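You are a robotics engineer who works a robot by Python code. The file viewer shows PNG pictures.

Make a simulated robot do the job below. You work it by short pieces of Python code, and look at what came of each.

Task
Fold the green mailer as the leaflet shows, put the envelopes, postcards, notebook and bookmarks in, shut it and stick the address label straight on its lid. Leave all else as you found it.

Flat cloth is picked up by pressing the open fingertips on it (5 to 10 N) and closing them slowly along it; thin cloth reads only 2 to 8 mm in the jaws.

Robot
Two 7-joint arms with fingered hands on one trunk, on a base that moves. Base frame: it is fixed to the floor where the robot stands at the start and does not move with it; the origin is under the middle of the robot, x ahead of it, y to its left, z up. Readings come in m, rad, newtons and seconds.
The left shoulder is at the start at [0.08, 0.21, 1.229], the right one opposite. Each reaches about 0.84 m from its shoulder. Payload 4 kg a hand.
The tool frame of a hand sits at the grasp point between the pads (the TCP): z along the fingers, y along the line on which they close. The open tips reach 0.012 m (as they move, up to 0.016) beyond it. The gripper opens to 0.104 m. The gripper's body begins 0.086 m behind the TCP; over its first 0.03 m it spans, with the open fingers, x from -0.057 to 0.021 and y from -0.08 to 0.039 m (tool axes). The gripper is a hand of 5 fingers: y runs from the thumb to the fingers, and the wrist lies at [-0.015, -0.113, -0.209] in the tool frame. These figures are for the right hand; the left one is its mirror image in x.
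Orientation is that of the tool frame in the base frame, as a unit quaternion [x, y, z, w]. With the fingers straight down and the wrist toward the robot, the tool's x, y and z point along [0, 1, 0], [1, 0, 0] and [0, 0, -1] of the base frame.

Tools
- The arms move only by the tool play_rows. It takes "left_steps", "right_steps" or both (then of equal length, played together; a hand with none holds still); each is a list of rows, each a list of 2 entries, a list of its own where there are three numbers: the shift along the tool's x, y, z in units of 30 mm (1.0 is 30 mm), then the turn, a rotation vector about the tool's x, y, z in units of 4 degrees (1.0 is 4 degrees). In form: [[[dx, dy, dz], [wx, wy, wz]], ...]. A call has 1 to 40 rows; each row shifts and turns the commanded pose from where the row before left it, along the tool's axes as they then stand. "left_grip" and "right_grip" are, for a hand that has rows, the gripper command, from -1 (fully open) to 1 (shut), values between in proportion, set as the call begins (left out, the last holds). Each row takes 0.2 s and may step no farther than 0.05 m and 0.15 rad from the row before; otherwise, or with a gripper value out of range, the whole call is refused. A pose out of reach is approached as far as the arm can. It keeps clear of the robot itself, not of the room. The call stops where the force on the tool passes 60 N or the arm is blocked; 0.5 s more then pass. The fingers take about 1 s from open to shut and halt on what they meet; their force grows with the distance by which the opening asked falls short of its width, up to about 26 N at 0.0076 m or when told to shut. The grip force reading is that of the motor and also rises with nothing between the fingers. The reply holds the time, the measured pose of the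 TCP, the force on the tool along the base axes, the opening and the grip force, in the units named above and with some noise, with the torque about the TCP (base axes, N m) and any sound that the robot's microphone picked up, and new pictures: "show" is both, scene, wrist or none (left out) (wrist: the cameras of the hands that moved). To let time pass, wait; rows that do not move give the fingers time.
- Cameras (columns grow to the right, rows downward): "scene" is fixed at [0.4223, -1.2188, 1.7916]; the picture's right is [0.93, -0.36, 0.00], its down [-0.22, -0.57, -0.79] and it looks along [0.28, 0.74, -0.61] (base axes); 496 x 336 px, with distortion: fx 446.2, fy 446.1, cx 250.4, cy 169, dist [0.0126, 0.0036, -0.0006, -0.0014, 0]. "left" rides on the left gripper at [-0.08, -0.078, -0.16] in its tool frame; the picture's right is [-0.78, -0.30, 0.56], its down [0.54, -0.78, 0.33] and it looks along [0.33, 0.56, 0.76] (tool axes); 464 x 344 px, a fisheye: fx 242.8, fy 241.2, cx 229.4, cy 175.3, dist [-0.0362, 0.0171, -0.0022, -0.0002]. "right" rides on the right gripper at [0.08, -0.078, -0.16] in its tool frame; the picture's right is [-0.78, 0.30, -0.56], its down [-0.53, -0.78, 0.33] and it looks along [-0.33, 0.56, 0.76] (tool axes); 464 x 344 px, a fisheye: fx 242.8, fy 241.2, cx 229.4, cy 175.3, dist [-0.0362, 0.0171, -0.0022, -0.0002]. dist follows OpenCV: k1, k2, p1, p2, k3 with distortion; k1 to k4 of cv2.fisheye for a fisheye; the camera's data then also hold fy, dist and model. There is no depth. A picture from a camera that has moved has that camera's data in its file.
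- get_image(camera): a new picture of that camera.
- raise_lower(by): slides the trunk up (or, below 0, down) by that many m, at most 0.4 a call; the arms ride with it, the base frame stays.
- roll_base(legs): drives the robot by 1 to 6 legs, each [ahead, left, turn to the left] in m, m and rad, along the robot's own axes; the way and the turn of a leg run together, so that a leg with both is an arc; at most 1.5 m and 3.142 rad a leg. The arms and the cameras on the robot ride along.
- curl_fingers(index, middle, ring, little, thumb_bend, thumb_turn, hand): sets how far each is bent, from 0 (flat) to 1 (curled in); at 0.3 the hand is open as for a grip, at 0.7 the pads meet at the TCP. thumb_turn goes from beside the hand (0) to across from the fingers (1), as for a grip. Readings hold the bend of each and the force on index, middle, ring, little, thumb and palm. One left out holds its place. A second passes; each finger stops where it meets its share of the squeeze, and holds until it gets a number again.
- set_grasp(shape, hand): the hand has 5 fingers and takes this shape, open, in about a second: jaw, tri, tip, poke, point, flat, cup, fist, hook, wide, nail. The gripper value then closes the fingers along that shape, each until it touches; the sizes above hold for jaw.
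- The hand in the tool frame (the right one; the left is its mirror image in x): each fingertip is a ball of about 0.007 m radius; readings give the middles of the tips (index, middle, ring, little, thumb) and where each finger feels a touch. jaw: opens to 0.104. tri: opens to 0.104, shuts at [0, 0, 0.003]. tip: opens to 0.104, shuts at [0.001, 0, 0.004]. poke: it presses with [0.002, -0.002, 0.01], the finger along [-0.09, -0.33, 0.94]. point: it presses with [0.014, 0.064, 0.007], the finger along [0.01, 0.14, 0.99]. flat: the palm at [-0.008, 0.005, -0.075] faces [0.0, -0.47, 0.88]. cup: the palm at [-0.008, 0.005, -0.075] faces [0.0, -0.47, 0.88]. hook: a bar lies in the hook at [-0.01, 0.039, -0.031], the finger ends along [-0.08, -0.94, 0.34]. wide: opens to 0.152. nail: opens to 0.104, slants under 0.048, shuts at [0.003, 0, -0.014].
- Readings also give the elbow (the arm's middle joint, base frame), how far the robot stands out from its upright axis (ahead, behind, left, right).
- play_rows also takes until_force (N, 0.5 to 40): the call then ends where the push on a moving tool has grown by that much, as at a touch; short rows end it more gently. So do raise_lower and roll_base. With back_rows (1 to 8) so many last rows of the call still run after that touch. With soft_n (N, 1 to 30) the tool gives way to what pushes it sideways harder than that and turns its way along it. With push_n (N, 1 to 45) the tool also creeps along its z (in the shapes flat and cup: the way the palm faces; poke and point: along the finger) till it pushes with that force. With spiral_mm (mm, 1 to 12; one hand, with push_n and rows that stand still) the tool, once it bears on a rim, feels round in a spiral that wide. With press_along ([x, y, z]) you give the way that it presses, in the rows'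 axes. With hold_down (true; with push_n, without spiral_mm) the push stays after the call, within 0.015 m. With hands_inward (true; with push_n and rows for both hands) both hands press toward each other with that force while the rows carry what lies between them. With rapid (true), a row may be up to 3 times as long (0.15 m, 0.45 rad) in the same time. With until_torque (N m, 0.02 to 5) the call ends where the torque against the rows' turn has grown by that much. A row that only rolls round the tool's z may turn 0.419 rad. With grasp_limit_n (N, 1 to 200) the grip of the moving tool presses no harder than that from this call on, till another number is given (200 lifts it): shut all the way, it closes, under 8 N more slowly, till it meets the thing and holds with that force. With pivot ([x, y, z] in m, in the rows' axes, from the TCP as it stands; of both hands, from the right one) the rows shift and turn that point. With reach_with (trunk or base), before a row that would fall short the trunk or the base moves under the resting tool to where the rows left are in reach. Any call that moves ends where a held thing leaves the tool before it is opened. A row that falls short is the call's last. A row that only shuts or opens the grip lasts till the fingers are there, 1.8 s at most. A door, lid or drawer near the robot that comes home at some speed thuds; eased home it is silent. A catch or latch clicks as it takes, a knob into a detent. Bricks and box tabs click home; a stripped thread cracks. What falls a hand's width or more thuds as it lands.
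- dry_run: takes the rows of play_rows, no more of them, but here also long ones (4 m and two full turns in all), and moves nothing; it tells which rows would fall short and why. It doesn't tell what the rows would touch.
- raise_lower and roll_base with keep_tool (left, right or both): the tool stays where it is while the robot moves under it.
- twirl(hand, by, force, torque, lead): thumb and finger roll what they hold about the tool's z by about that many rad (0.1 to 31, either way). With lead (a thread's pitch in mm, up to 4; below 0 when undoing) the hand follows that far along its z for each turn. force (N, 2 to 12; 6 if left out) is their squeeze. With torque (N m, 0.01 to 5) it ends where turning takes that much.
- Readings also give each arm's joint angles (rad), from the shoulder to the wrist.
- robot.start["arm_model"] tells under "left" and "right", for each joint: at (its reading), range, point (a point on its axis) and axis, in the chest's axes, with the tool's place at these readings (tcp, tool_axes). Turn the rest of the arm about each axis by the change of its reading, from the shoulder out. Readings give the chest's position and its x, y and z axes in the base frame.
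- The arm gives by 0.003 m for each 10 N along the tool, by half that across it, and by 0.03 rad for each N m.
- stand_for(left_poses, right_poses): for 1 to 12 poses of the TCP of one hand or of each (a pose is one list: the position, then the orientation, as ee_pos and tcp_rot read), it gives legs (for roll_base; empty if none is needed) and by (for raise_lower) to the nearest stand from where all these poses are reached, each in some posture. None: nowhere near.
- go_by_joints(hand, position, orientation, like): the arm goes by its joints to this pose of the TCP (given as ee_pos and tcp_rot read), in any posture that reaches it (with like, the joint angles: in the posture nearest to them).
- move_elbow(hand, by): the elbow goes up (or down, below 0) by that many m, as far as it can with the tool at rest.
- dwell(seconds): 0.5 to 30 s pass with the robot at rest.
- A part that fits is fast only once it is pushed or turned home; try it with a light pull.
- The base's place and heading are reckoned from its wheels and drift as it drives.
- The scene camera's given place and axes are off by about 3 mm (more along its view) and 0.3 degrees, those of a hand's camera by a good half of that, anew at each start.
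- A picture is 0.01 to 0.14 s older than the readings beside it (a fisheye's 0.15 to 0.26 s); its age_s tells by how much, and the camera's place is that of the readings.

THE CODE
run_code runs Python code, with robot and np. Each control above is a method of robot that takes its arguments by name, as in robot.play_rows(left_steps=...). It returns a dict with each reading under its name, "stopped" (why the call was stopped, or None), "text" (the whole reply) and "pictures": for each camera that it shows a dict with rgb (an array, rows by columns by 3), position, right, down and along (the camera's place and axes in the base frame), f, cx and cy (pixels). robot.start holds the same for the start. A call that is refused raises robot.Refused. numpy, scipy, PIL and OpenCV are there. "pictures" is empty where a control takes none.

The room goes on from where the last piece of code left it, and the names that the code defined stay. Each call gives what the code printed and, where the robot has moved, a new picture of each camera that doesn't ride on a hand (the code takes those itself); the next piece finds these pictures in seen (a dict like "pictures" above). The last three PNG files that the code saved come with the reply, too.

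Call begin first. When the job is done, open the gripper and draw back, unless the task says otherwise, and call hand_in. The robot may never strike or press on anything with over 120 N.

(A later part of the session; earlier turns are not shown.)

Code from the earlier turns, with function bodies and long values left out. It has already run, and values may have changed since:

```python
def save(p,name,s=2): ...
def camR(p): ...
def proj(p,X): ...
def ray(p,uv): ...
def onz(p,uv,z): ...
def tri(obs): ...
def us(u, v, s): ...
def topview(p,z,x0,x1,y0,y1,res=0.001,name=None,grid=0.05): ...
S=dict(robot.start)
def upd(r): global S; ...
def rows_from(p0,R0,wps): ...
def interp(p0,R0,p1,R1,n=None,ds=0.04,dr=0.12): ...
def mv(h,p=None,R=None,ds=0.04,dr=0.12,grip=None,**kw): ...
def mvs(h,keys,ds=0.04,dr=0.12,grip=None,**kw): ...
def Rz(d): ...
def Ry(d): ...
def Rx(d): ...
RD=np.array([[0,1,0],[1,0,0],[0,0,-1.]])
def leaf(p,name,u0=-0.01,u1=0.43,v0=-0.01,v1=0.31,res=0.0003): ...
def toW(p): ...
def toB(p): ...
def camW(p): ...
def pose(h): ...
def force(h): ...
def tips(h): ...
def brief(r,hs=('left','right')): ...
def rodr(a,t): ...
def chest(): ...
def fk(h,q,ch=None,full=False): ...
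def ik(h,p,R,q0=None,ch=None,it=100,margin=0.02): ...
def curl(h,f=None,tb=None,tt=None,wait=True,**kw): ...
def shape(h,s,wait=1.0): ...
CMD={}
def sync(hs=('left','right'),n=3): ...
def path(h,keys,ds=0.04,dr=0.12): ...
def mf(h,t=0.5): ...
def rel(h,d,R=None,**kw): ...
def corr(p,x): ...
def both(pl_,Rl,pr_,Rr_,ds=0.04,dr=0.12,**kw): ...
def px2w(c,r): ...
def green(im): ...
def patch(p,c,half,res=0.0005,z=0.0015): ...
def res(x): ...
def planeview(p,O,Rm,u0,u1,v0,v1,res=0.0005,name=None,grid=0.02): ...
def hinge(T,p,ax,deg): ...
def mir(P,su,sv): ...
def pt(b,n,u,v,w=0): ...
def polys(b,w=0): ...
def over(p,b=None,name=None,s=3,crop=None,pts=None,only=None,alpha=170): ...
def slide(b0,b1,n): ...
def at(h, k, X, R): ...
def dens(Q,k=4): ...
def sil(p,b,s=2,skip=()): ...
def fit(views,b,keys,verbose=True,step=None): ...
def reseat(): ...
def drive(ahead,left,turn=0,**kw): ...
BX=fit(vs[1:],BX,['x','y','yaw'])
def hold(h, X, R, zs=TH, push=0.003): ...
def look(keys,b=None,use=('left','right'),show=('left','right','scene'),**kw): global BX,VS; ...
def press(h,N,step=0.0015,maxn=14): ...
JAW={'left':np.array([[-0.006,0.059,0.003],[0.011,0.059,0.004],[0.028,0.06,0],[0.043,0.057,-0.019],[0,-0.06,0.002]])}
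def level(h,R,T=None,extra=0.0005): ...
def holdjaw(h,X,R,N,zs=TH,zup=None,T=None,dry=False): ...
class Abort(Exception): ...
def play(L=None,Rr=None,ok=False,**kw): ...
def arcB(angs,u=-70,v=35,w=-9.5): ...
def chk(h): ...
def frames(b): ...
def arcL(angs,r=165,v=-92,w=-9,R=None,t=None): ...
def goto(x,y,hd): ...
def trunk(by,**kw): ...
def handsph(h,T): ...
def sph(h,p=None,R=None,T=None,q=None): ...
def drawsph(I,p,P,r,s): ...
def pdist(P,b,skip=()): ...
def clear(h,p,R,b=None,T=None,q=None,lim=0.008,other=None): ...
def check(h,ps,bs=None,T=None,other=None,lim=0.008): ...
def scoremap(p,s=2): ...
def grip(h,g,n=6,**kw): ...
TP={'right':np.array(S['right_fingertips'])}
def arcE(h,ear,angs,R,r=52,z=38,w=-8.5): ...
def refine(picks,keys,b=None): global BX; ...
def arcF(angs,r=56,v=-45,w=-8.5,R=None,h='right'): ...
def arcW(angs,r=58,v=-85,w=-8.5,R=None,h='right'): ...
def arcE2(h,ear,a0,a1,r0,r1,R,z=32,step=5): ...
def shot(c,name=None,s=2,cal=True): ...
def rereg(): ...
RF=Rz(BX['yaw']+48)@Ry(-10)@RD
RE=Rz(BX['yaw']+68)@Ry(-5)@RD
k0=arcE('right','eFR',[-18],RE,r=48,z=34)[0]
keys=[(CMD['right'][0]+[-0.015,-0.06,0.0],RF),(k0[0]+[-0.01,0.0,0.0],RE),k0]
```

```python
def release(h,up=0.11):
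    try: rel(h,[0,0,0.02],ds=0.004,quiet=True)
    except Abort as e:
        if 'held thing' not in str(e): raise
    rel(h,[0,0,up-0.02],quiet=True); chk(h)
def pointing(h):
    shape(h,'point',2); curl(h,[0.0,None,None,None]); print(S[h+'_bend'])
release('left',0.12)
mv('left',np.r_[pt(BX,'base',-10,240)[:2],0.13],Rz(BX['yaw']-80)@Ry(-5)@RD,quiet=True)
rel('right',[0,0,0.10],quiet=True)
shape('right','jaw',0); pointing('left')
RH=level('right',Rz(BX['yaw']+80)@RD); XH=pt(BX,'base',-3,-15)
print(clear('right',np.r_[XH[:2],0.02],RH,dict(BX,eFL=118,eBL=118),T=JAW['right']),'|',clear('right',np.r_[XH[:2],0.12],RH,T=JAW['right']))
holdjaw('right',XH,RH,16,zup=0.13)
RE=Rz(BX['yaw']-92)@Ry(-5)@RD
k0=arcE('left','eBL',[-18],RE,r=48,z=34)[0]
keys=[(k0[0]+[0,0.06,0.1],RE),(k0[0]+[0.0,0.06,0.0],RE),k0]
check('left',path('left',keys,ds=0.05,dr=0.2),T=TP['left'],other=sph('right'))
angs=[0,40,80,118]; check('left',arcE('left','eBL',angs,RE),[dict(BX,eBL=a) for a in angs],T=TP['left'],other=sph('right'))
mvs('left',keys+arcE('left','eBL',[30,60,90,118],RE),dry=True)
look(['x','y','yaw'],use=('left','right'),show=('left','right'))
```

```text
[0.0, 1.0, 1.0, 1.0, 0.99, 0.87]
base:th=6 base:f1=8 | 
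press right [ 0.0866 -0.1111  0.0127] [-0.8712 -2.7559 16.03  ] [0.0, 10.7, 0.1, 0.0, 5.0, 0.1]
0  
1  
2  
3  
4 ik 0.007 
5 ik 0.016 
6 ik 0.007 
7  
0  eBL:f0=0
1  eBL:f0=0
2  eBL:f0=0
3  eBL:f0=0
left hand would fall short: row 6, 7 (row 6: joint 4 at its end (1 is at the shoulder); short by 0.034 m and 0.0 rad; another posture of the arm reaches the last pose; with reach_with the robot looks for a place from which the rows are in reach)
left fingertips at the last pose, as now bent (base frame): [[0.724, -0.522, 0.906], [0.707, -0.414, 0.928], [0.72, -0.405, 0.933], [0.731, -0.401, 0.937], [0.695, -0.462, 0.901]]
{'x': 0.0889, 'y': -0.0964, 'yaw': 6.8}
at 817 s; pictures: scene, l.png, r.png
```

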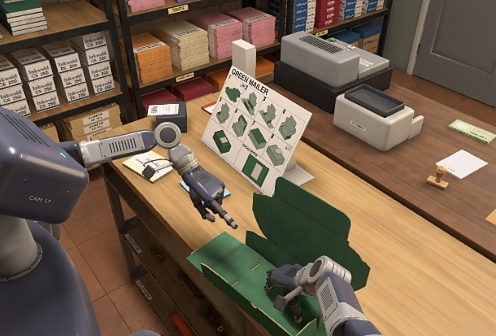

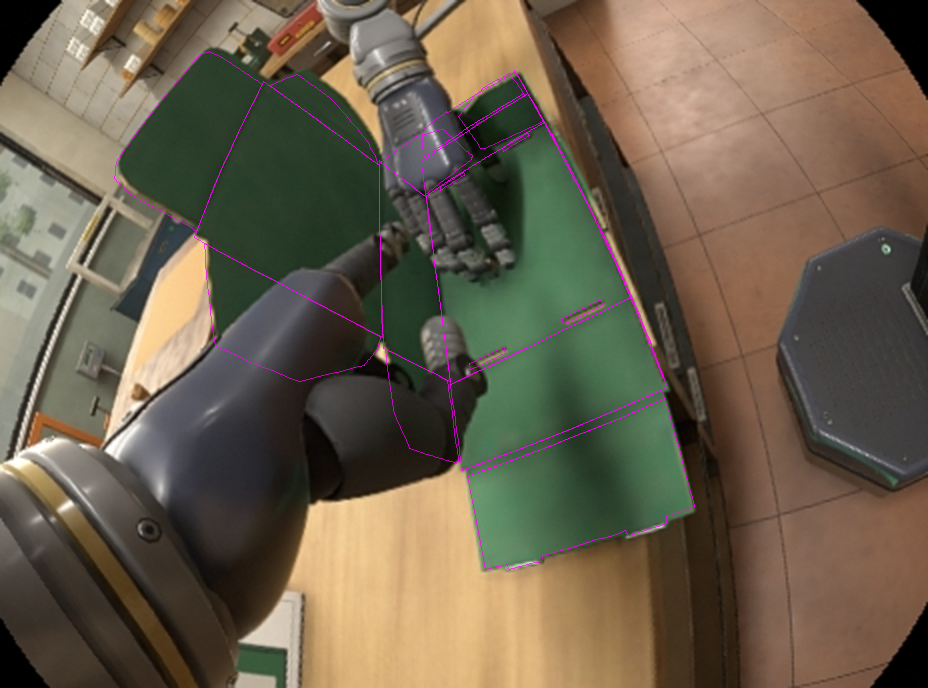

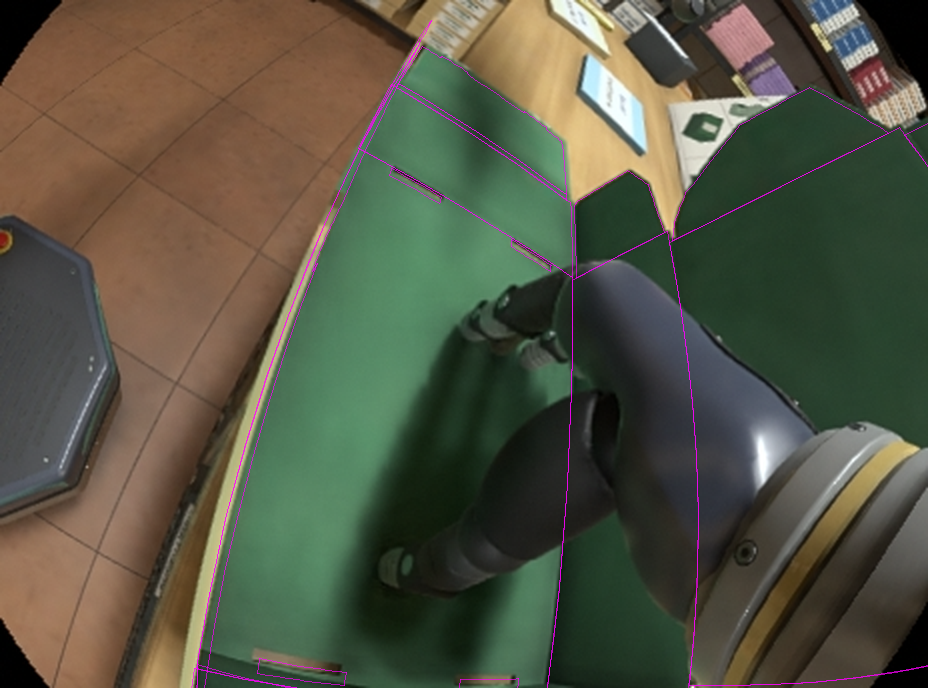

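```python
BX.update(x=0.088,y=-0.097,yaw=6.5)
RE=Rz(BX['yaw']-83)@Ry(-5)@RD
k0=arcE('left','eBL',[-14],RE,r=50,z=34)[0]
keys=[(k0[0]+[-0.03,0.045,0.06],RE),(k0[0]+[-0.03,0.045,0.0],RE),(k0[0]+[-0.004,0.042,0.0],RE),k0]
check('left',path('left',keys,ds=0.02,dr=0.2),T=TP['left'],other=sph('right'))
angs=[0,20,40,80,118]; check('left',arcE('left','eBL',angs,RE),[dict(BX,eBL=a) for a in angs],T=TP['left'],other=sph('right'))
mvs('left',keys+arcE('left','eBL',[30,60,90,118],RE),dry=True)
```

```text
0  
1  
2  
3  
4  
5  
6  
7  
8  
9  
10  
11  
12  
13  
14  eBL:f0=8
0  eBL:f0=-3
1  eBL:f0=0
2  eBL:f0=0
3  eBL:f0=0
4  eBL:f0=0
every row is in reach
left fingertips at the last pose, as now bent (base frame): [[0.725, -0.523, 0.906], [0.691, -0.419, 0.928], [0.702, -0.408, 0.933], [0.712, -0.402, 0.937], [0.687, -0.468, 0.901]]
at 820 s; pictures: scene
```

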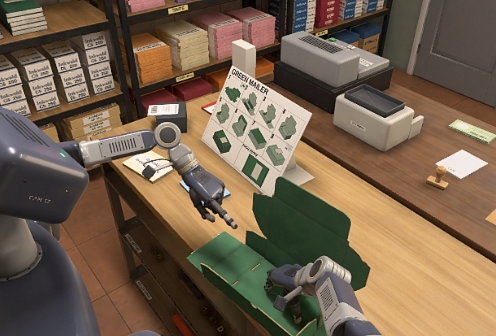

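```python
mvs('left',keys[:2],ds=0.02,quiet=True); chk('left'); print(toW(S['left_elbow']))
mvs('left',keys[2:],ds=0.015,quiet=True)
play(L=arcE2('left','eBL',-12,70,50,48,RE,z=34)+arcE2('left','eBL',74,119,48,58,RE,z=33)); print(mf('left'))
look(None,dict(BX,eBL=117),show=()); over(VS['right'],BX,'a.png',2)
play(L=arcE2('left','eBL',118,60,58,58,RE,step=8),quiet=True)
rel('left',[0,0.04,0.02],quiet=True)
look(None,dict(BX,eBL=90),show=('left','right'))
```

```text
[-0.181   0.3326  0.2614]
t=833.8 stop=None
  l p=[0.0921 0.0956 0.0066] F=[-1.   1.2 -0.9] w=0.0526 ff=[0.9, 0.1, 0.0, 0.0, 0.0, 0.0]
  extra {'left_touch': [[-0.0006, 0.1051, -0.0258], None, None, None, None], 'right_touch': [None, [-0.008, 0.0617, 0.0107], None, None, [0.0043, -0.0633, 0.0076]], 'stops so far': '1, the hardest at 62 N'}
[-0.5441 -0.1078  0.18  ]
at 843 s; pictures: scene, a.png, l.png, r.png
```

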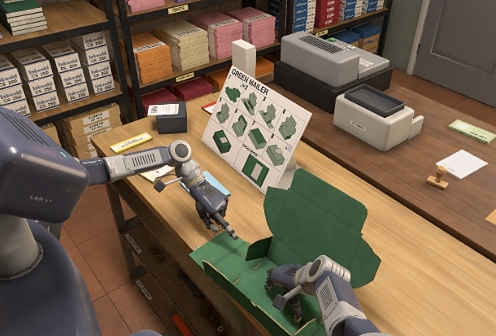

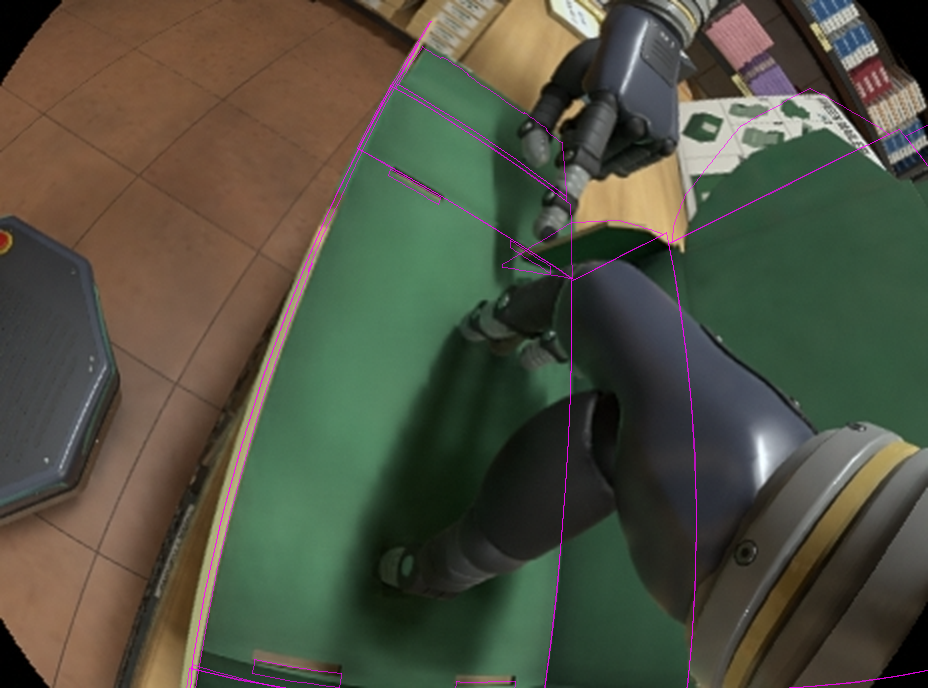

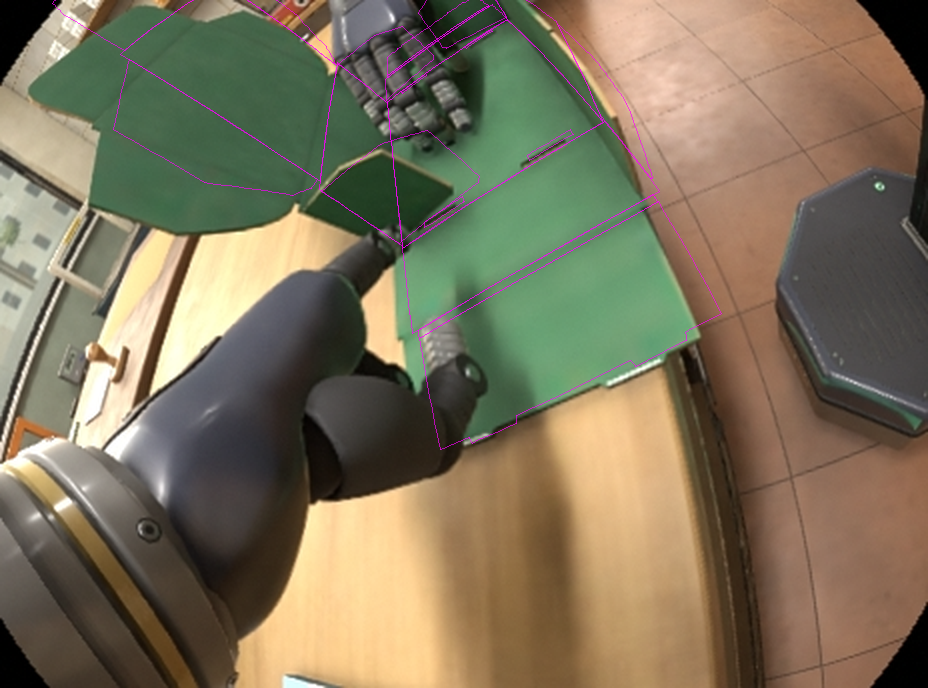

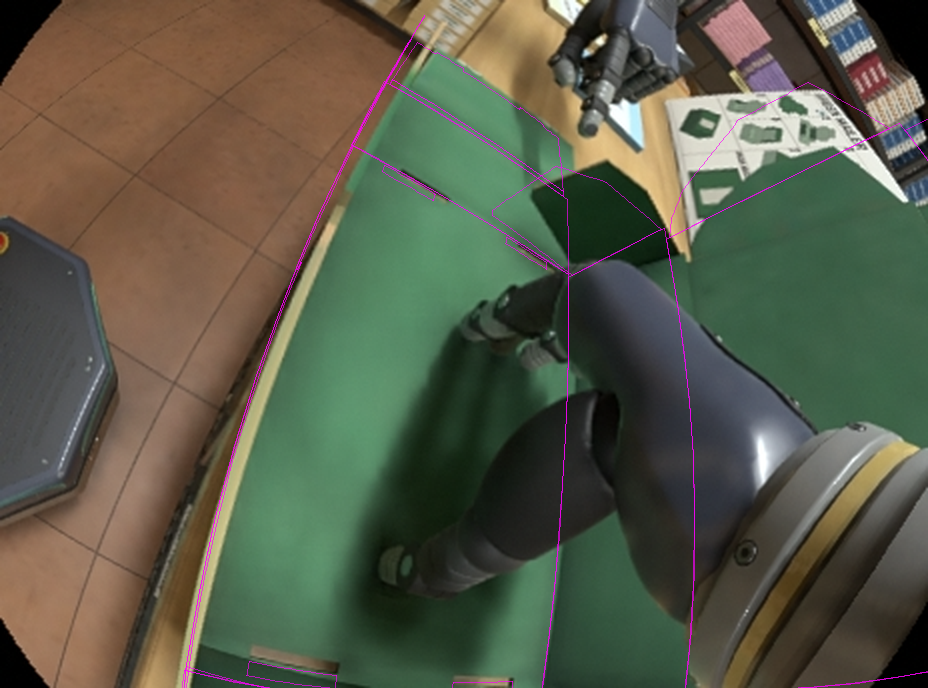

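```python
print(S['right_finger forces'],mf('right'),pose('right')[0],CMD['right'][0],chest()[0])
refine([('left',(543,153),('base',-41,116.2,1.3)),('left',(440,214),('base',41,116.2,1.3)),('left',(699,337),('iL',-71,272)),('right',(425,185),('base',-41,116.2,1.3)),('right',(295,661),('base',-41,-116.2,1.3)),('right',(484,683),('base',41,-116.2,1.3)),
 ('left',(381,151),('eBL',131,192)),('left',(452,189),('eBL',84,192)),('left',(303,208),('eBL',148,120)),('right',(608,160),('eBL',131,192)),('right',(531,191),('eBL',84,192)),('right',(681,255),('eBL',148,120)),('left',(89,203),('dL',272,174)),('right',(835,147),('dL',272,174))],['x','y','yaw','B','eBL','lid'])
look(None)
```

```text
[0.0, 10.8, 0.0, 0.1, 4.3, 0.0] [ 1.5443 -0.7676 15.38  ] [ 0.0889 -0.1093  0.0119] [ 0.0856 -0.1112  0.0051] [-0.4196 -0.1036  0.3675]
{'x': 0.0909, 'y': -0.0941, 'yaw': 4.4529, 'B': 72.8359, 'eBL': 79.0593, 'lid': 0.7285} [-0.6  0.5 -2.5  2.6  0.1  0.1 -1.4  0.  -1.5  2.2 -1.   1.3  0.1  1.  -0.7 -0.7 -1.3  3.1 -1.7  0.5 -0.5 -0.4 -0.9 -0.9 -0.9  0.6 -1.5 -0.6]
at 847 s; pictures: scene, l.png, r.png, s.png
```

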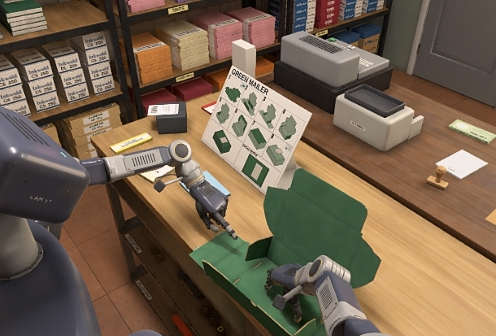

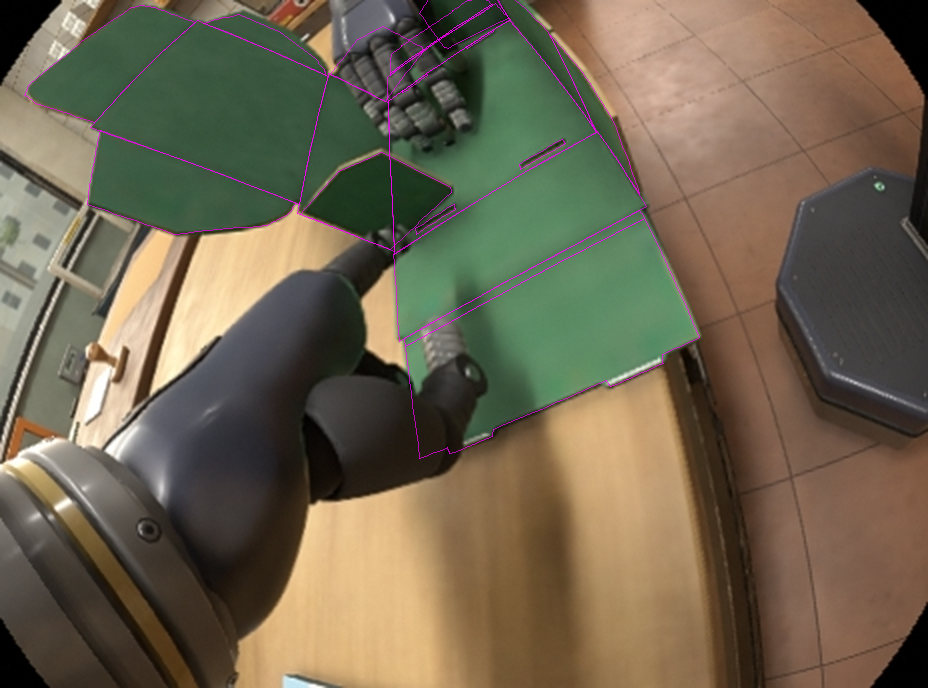

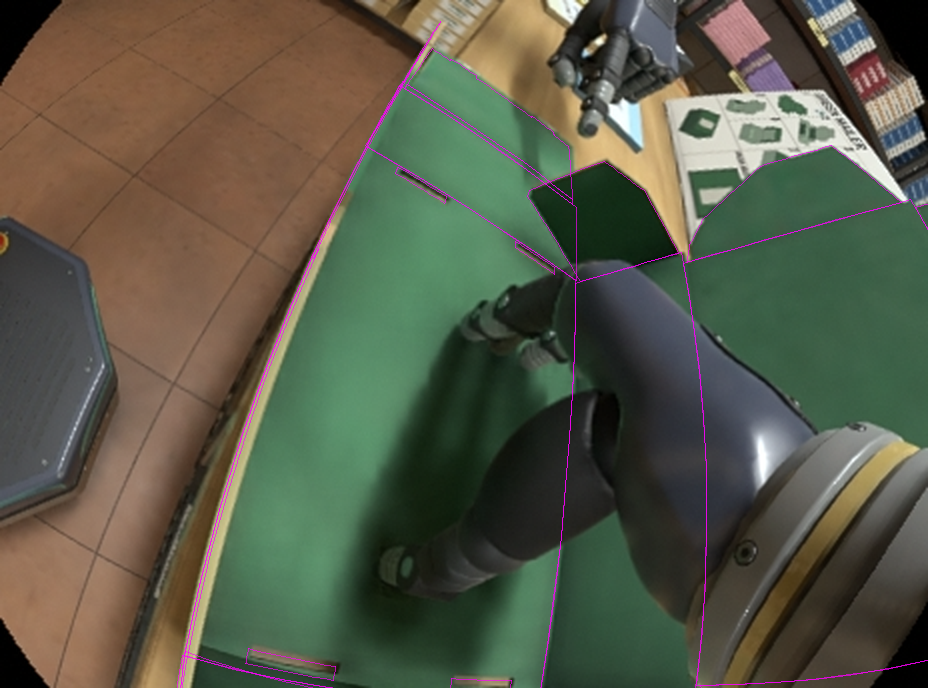

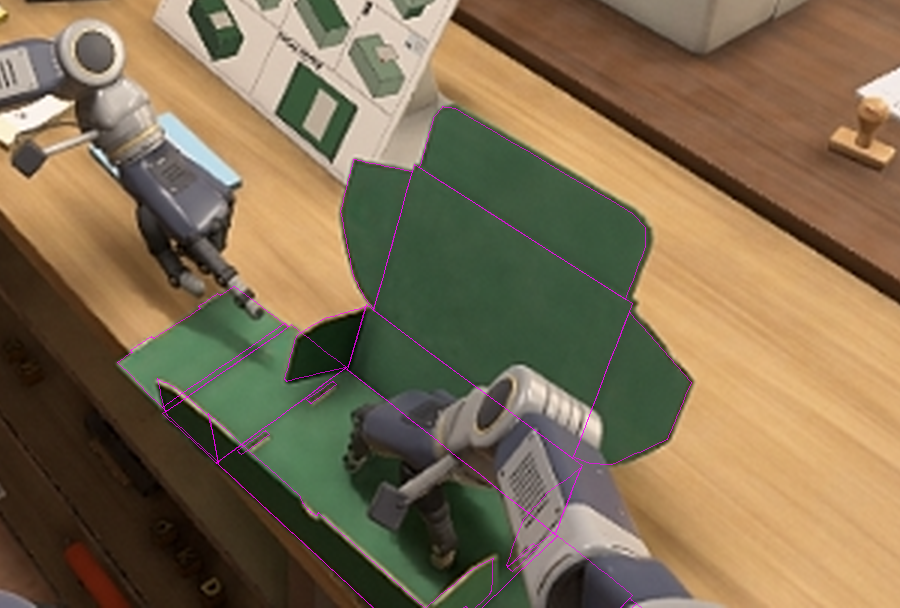

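```python
RE=Rz(BX['yaw']-85)@Ry(-5)@RD
k0=arcE('left','eBL',[60],RE,r=45,z=30)[0]
mvs('left',[(k0[0]+[0,0.015,0],RE),k0],ds=0.015,quiet=True)
play(L=arcE2('left','eBL',62,115,45,48,RE,z=30)); print(mf('left'))
look(None,dict(BX,eBL=115),show=()); over(VS['right'],BX,'a.png',2)
rel('left',Rz(BX['yaw'])@[0,0.07,0.0],ds=0.008,quiet=True)
look(None,dict(BX,eBL=90),show=('left','right'))
```

```text
t=854.2 stop=None
  l p=[0.1193 0.1099 0.0119] F=[-1.   1.1 -0.2] w=0.0465 ff=[0.5, 0.1, 0.1, 0.1, 0.1, 0.1]
  extra {'left_touch': [[-0.0071, 0.1001, -0.0196], None, None, None, None], 'right_touch': [None, [-0.0076, 0.0619, 0.0114], None, None, [0.0043, -0.0625, 0.008]], 'stops so far': '1, the hardest at 62 N'}
[-0.311   0.3547 -0.18  ]
at 861 s; pictures: scene, a.png, l.png, r.png
```

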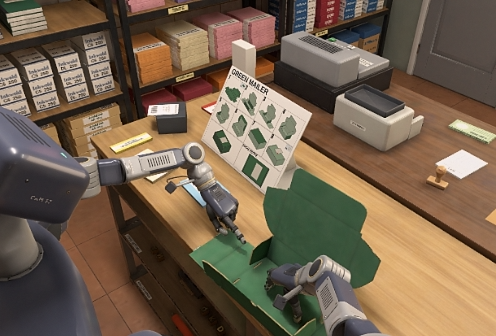

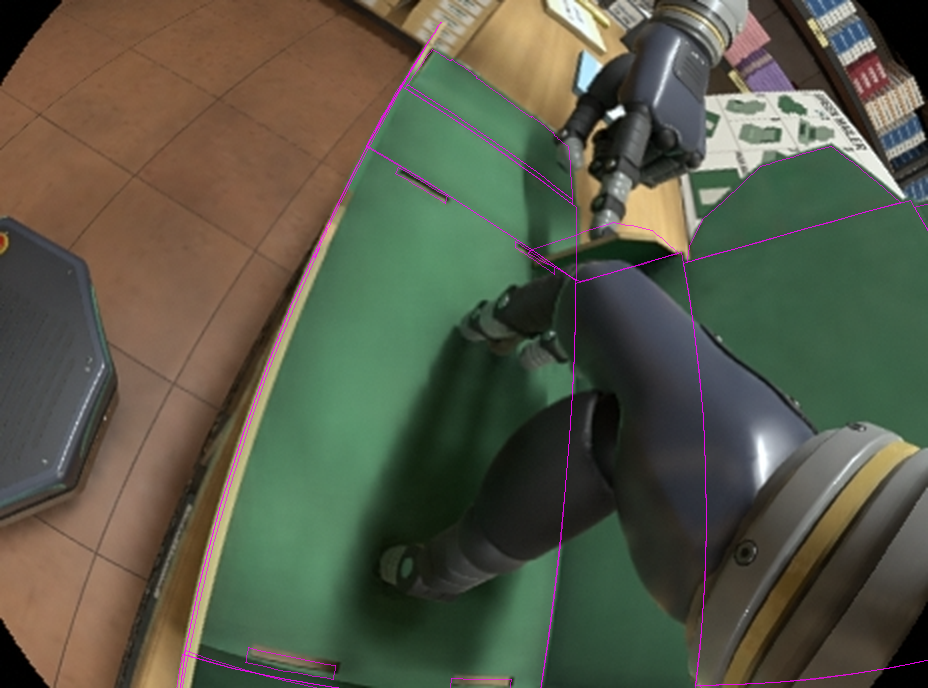

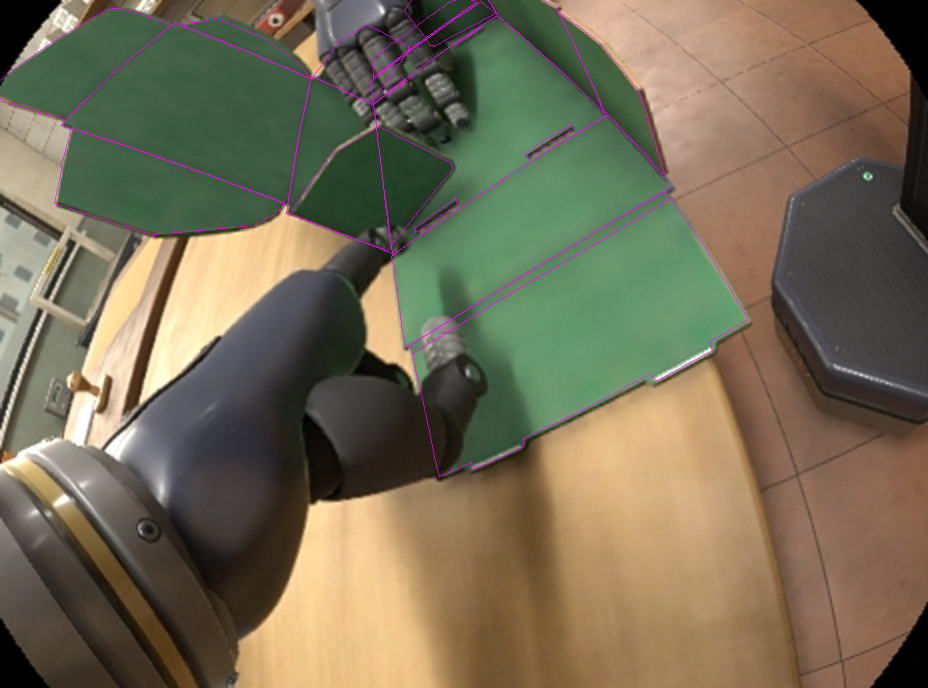

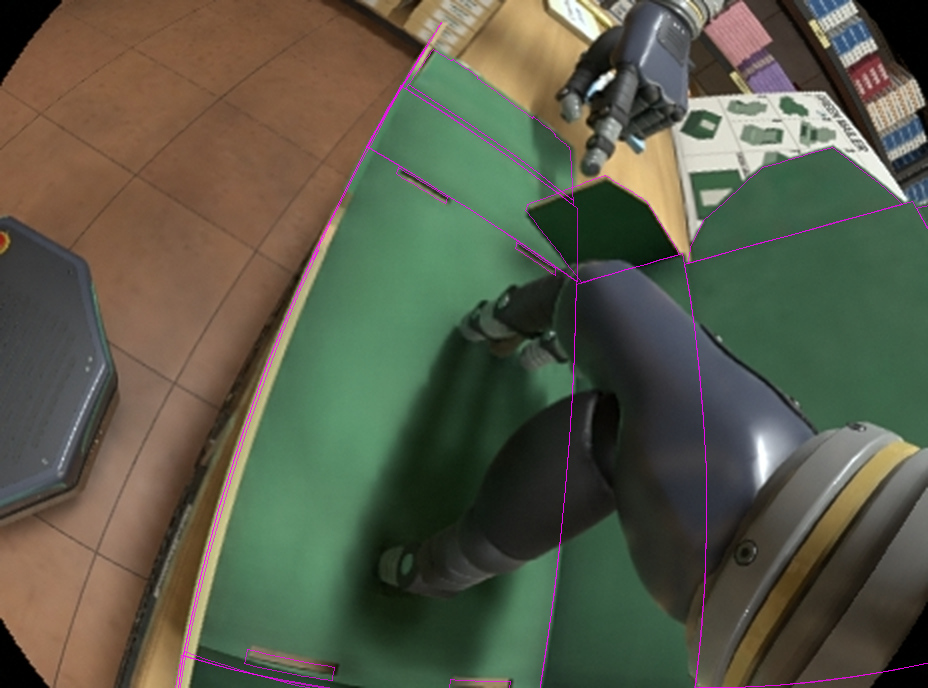

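```python
BX['eBL']=90.5
RE=Rz(BX['yaw']-70)@Ry(-5)@RD
k0=arcE('left','eFL',[-18],RE,r=48,z=32)[0]
keys=[(CMD['left'][0]+[-0.02,0.055,0.0],RE),(k0[0]+[-0.005,0.055,0.0],RE),k0]
check('left',path('left',keys,ds=0.03,dr=0.2),T=TP['left'],other=sph('right'))
angs=[0,20,40,80,118]; check('left',arcE('left','eFL',angs,RE),[dict(BX,eFL=a) for a in angs],T=TP['left'],other=sph('right'))
r=mvs('left',keys+arcE('left','eFL',[30,60,90,118],RE),dry=True)
assert 'every row' in r['text']
mvs('left',keys,ds=0.02,quiet=True); chk('left')
play(L=arcE2('left','eFL',-15,70,48,46,RE,z=32)+arcE2('left','eFL',74,117,46,49,RE,z=32)); print(mf('left'))
look(None,dict(BX,eFL=116),show=()); over(VS['right'],BX,'a.png',2)
rel('left',Rz(BX['yaw'])@[0,0.07,0.0],ds=0.008,quiet=True)
look(None,dict(BX,eFL=90),show=('left','right'))
```

```text
0  
1  
2  
3  
4  
5  
6  
7  
8  
9  
0  eFL:f0=0
1  eFL:f0=0
2  eFL:f0=0
3  eFL:f0=0
4  eFL:f0=0
every row is in reach
left fingertips at the last pose, as now bent (base frame): [[0.673, -0.539, 0.906], [0.62, -0.446, 0.93], [0.629, -0.434, 0.935], [0.638, -0.425, 0.939], [0.625, -0.495, 0.903]]
t=874.2 stop=None
  l p=[0.021  0.0984 0.0062] F=[0.  0.4 0.4] w=0.0584 ff=[0.9, 0.0, 0.0, 0.1, 0.0, 0.0]
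  extra {'left_touch': [[-0.018, 0.1109, -0.0368], None, None, None, None], 'right_touch': [None, [-0.0074, 0.0623, 0.0118], None, None, [0.0055, -0.0623, 0.0081]], 'stops so far': '1, the hardest at 62 N'}
[-0.1345  0.594  -0.29  ]
at 881 s; pictures: scene, a.png, l.png, r.png
```

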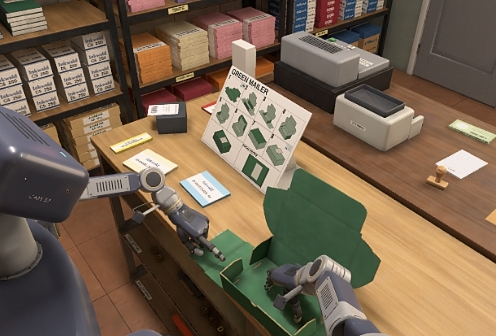

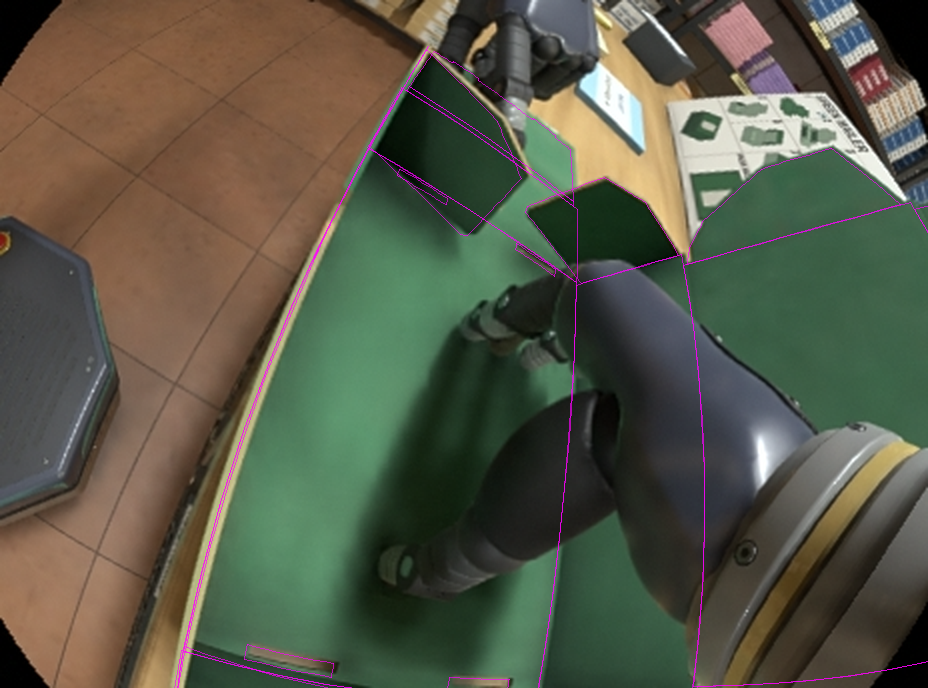

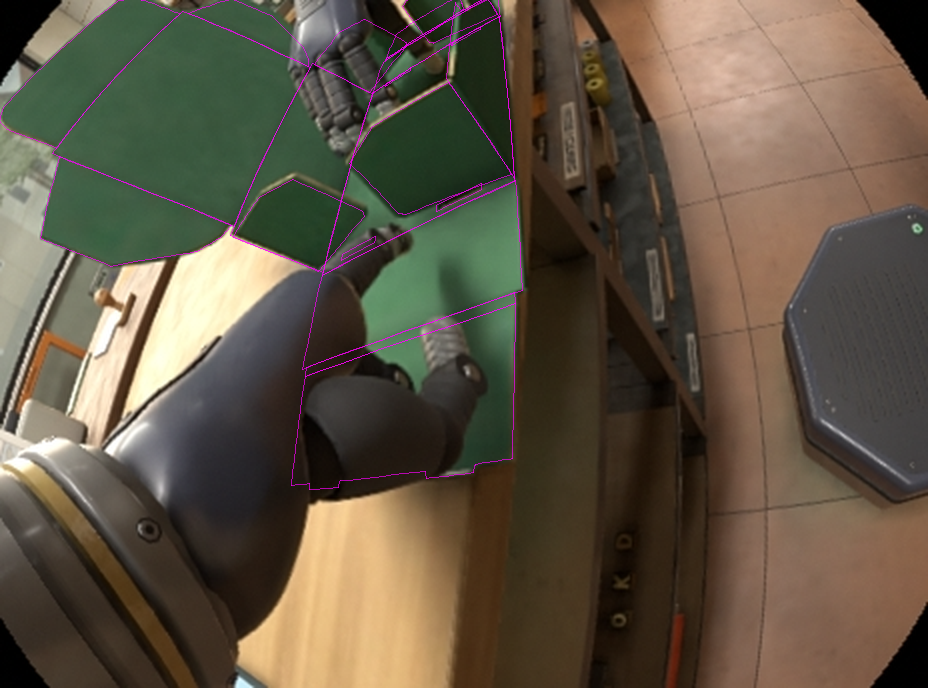

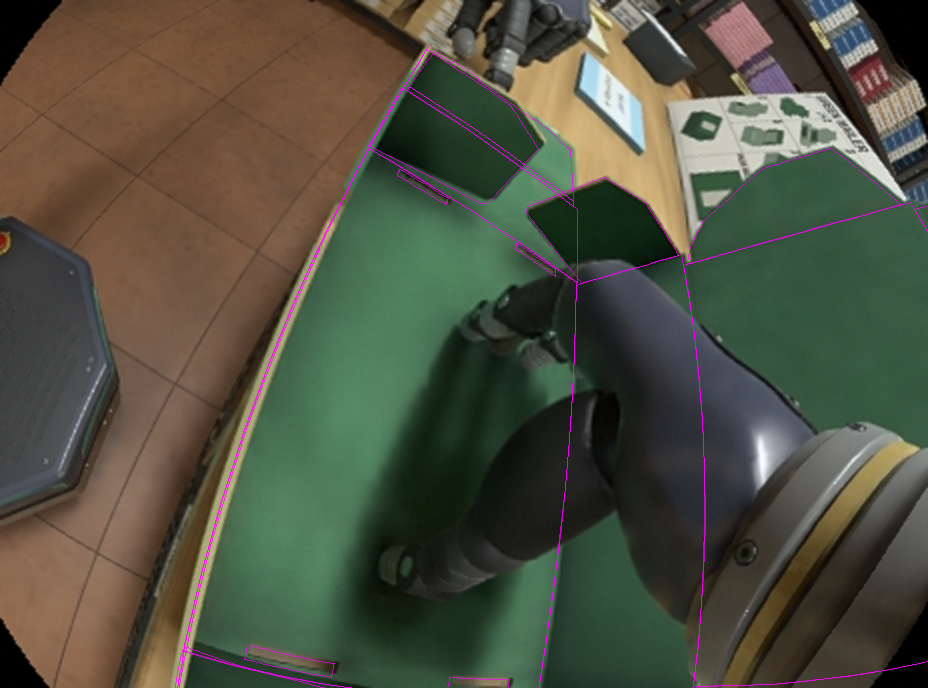

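```python
for yw in (-88,-80):
    RB=Rz(BX['yaw']+yw)@Ry(-8)@RD
    k0=arcW([62],r=50,v=102,R=RB,h='left')[0]
    keys=[(k0[0]+[-0.06,0.07,0.0],RB),(k0[0]+[-0.003,0.055,0.0],RB),k0]
    check('left',keys+arcW([75,85,95],r=50,v=102,R=RB,h='left'),[BX]*3+[dict(BX,B=a) for a in (75,85,95)],T=TP['left'],other=sph('right'))
    r=mvs('left',keys+arcW([75,85,95],r=50,v=102,R=RB,h='left'),dry=True)
print(clear('right',*pose('right'),dict(BX,B=93)))
```

```text
0  
1 ik 0.003 
2  eBL:f0=6 B:f0=6
3  B:f0=-2 eBL:f0=-2
4  B:f0=-1 eBL:f0=-1
5  B:f0=0 eBL:f0=0
every row is in reach
left fingertips at the last pose, as now bent (base frame): [[0.778, -0.5, 0.913], [0.757, -0.393, 0.931], [0.769, -0.384, 0.937], [0.78, -0.378, 0.941], [0.747, -0.442, 0.907]]
0  
1  
2  eBL:f0=3 B:f0=3
3  B:f0=-5 eBL:f0=-4
4  B:f0=-3 eBL:f0=-3 dL:f0=7
5  B:f0=-2 eBL:f0=-2 dL:f0=8
every row is in reach
left fingertips at the last pose, as now bent (base frame): [[0.778, -0.5, 0.913], [0.742, -0.397, 0.931], [0.753, -0.386, 0.937], [0.763, -0.379, 0.941], [0.74, -0.447, 0.907]]
base:th=-1 base:f1=1 base:f0=1 table:th=2 table:f1=3 table:f0=4 base:f2=5
at 884 s; pictures: scene
```

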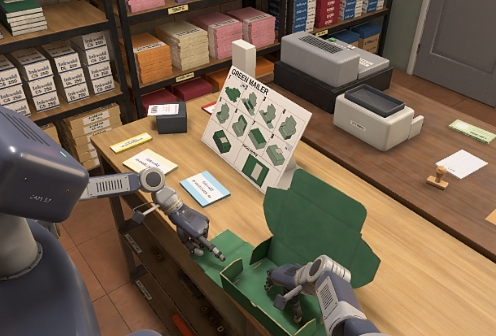

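```python
RB=Rz(BX['yaw']-88)@Ry(-8)@RD
k0=arcW([58],r=48,v=102,R=RB,h='left')[0]
keys=[(k0[0]+[-0.06,0.07,0.0],RB),(k0[0]+[-0.005,0.05,0.0],RB),k0]
mvs('left',keys,ds=0.02,quiet=True)
for a in (70,80,86,90,94):
    play(L=arcW([a-4,a-2,a],r=48,v=102,R=RB,h='left'),quiet=True); print(a,mf('left'),S['left_finger forces'][0])
play(L=arcW(np.arange(90,64,-5),r=48,v=102,R=RB,h='left'),quiet=True)
rel('left',[-0.005,0.05,0.0],quiet=True); rel('left',[-0.06,0.03,0.02],quiet=True)
look(['B'],dict(BX,B=85,lid=0),use=('left','right','scene'))
```

```text
70 [-0.2881  0.2225 -0.06  ] 0.1
80 [ 0.2716  0.5553 -0.13  ] 0.5
86 [ 0.3207 -0.1487 -0.29  ] 0.2
90 [ 0.6934 -0.1251  0.26  ] 0.9
94 [ 2.2832 -0.2903  0.36  ] 2.2
{'B': 85.6}
at 908 s; pictures: scene, l.png, r.png, s.png
```

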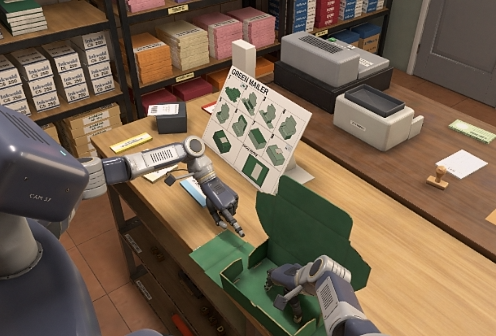

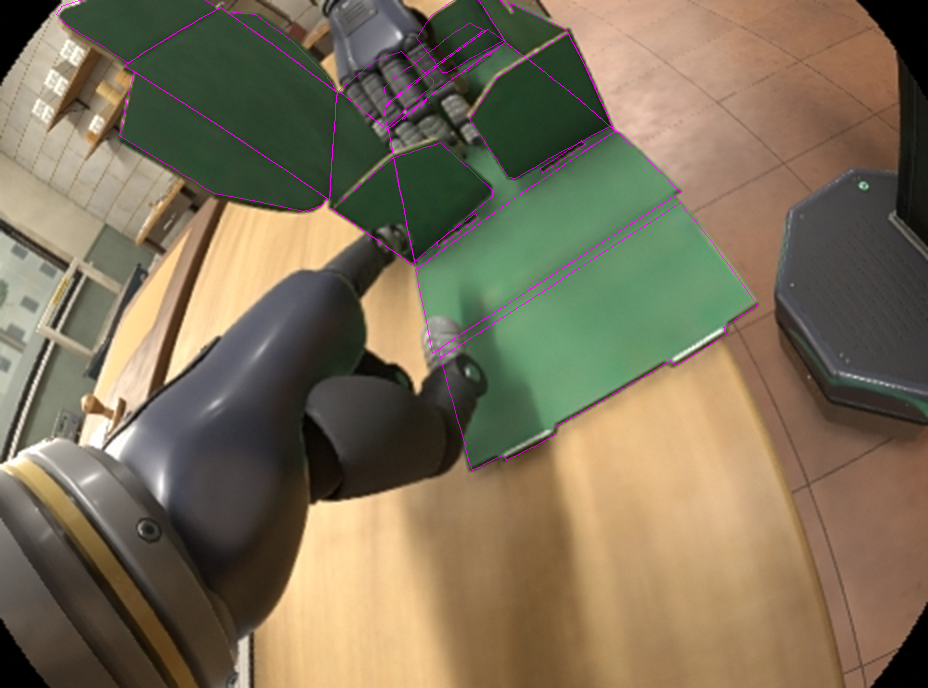

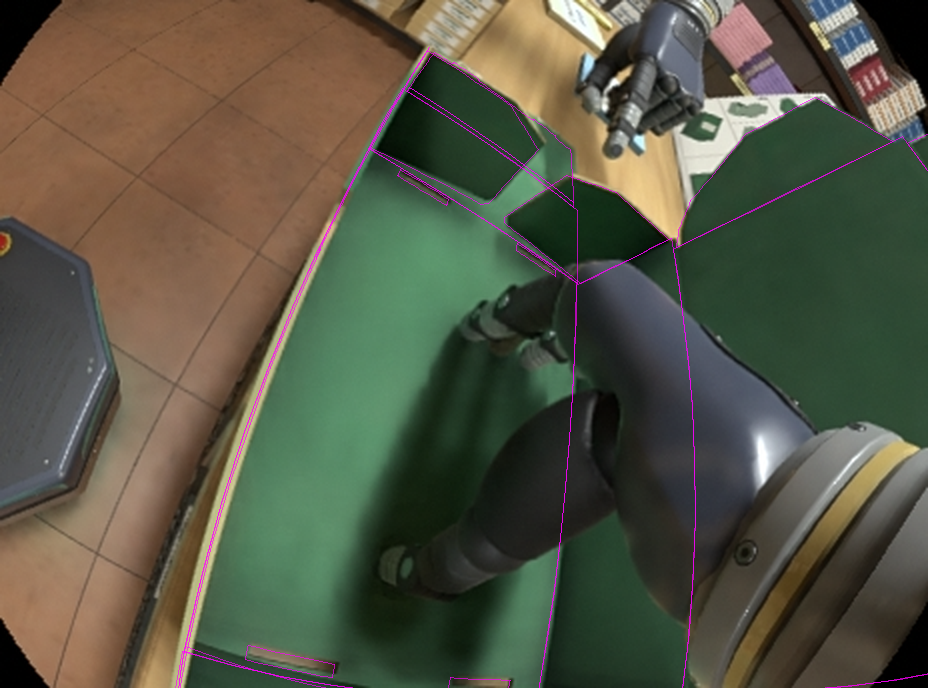

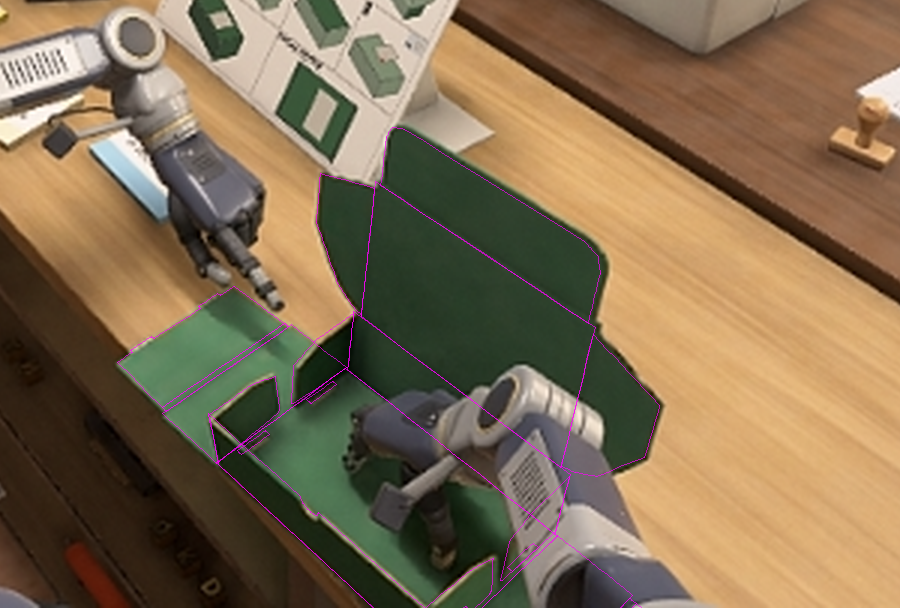

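```python
release('right',0.03)
RH=level('right',Rz(BX['yaw']+85)@RD); XH=pt(BX,'base',0,-35)
print(clear('right',np.r_[XH[:2],0.02],RH,T=JAW['right']))
holdjaw('right',XH,RH,18)
mv('left',[0.03,0.20,0.08],Rz(-50)@Ry(-10)@RD,quiet=True)
look(['x','y','yaw'],use=('left','right'),show=('left',))
topview(VS['left'],0.001,-0.04,0.2,-0.05,0.25,0.0003,'a.png',0.01)
```

```text
base:th=6 base:f1=8
press right [ 0.0942 -0.1298  0.0115] [-2.2398 -3.6598 19.41  ] [0.1, 12.6, 0.0, 0.1, 7.3, 0.1]
{'x': 0.0913, 'y': -0.0925, 'yaw': 4.4}
at 927 s; pictures: scene, l.png, a.png
```

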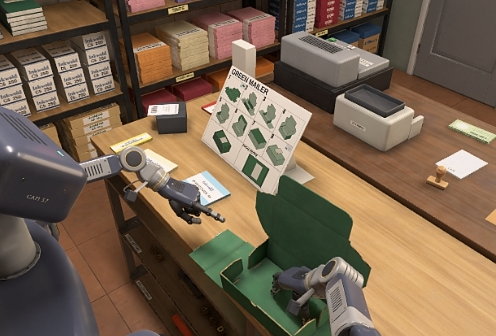

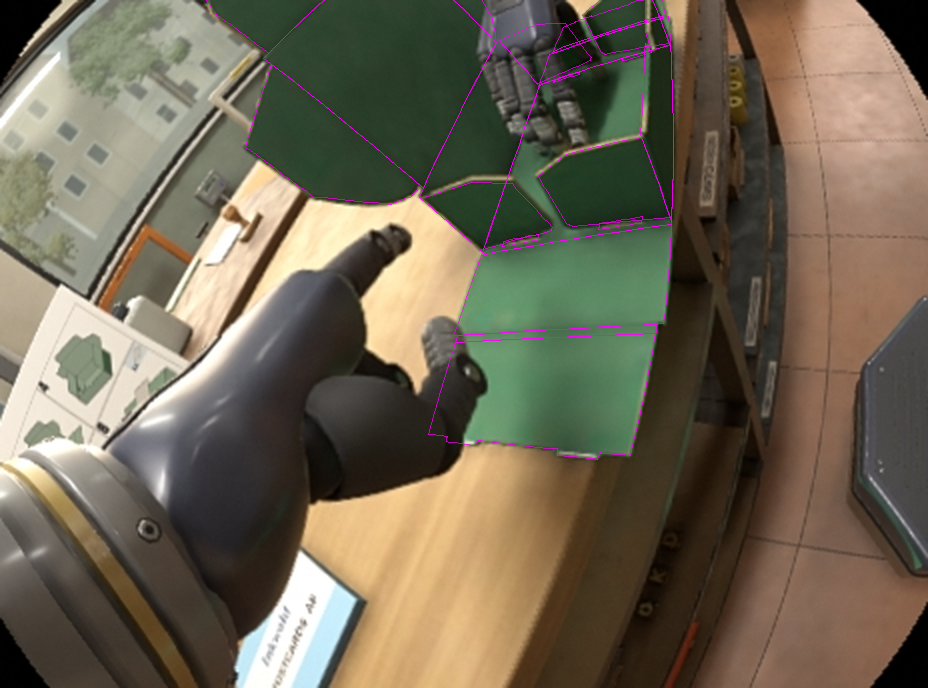

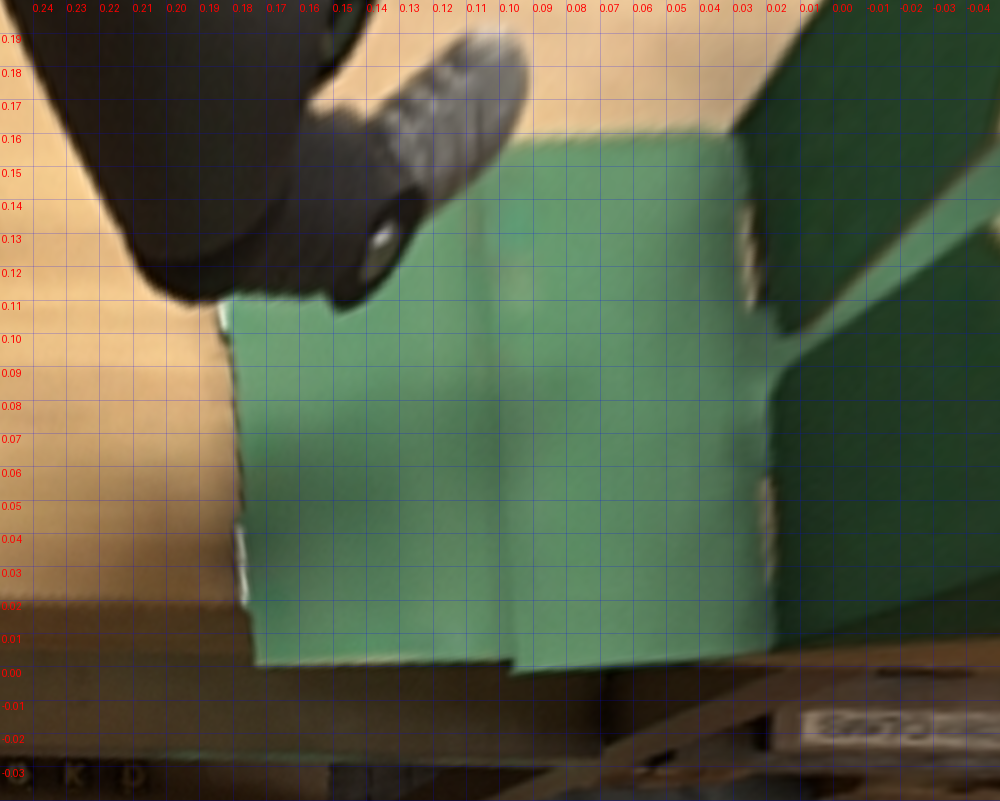

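```python
XE=0.018
RS=Rz(BX['yaw']-32)@Ry(-25)@RD
def arcS(h,angs,R,r=108,u=-67,w=-9):
    n='sL' if h=='left' else 'sR'; sv=1 if h=='left' else -1
    return [(at(h,TP[h][0],pt(dict(BX,**{n:a}),n,u,sv*(122.5+r),w),R),R) for a in angs]
k0=arcS('left',[-5],RS,u=-68)[0]
keys=[(k0[0]+[-0.04,0.02,0.10],RS),(k0[0]+[-0.04,0.02,0.0],RS),k0]
print(k0[0]+RS@TP['left'][0])
check('left',path('left',keys,ds=0.04,dr=0.2),T=TP['left'],other=sph('right'))
angs=[0,10,20,40,60,90]
ps=arcS('left',angs[:3],RS,u=-68)+arcS('left',angs[3:],RS,u=-55)
check('left',ps,[dict(BX,sL=a) for a in angs],T=TP['left'],other=sph('right'))
r=mvs('left',keys+ps,dry=True)
```

```text
[ 0.006  0.131 -0.017]
0  
1  
2  
3 ik 0.024 
4 ik 0.025 
5 ik 0.026 
6 ik 0.027 
7 ik 0.015 
8 ik 0.003 table:f0=5
0 ik 0.002 iL:f0=-1 table:f0=5
1 ik 0.001 iL:f0=0
2  iL:f0=1
3  iL:f0=1
4  iL:f0=1
5  iL:f0=1
every row is in reach
left fingertips at the last pose, as now bent (base frame): [[0.641, -0.52, 0.971], [0.54, -0.478, 0.957], [0.537, -0.462, 0.962], [0.538, -0.45, 0.965], [0.58, -0.514, 0.946]]
at 929 s; pictures: scene
```

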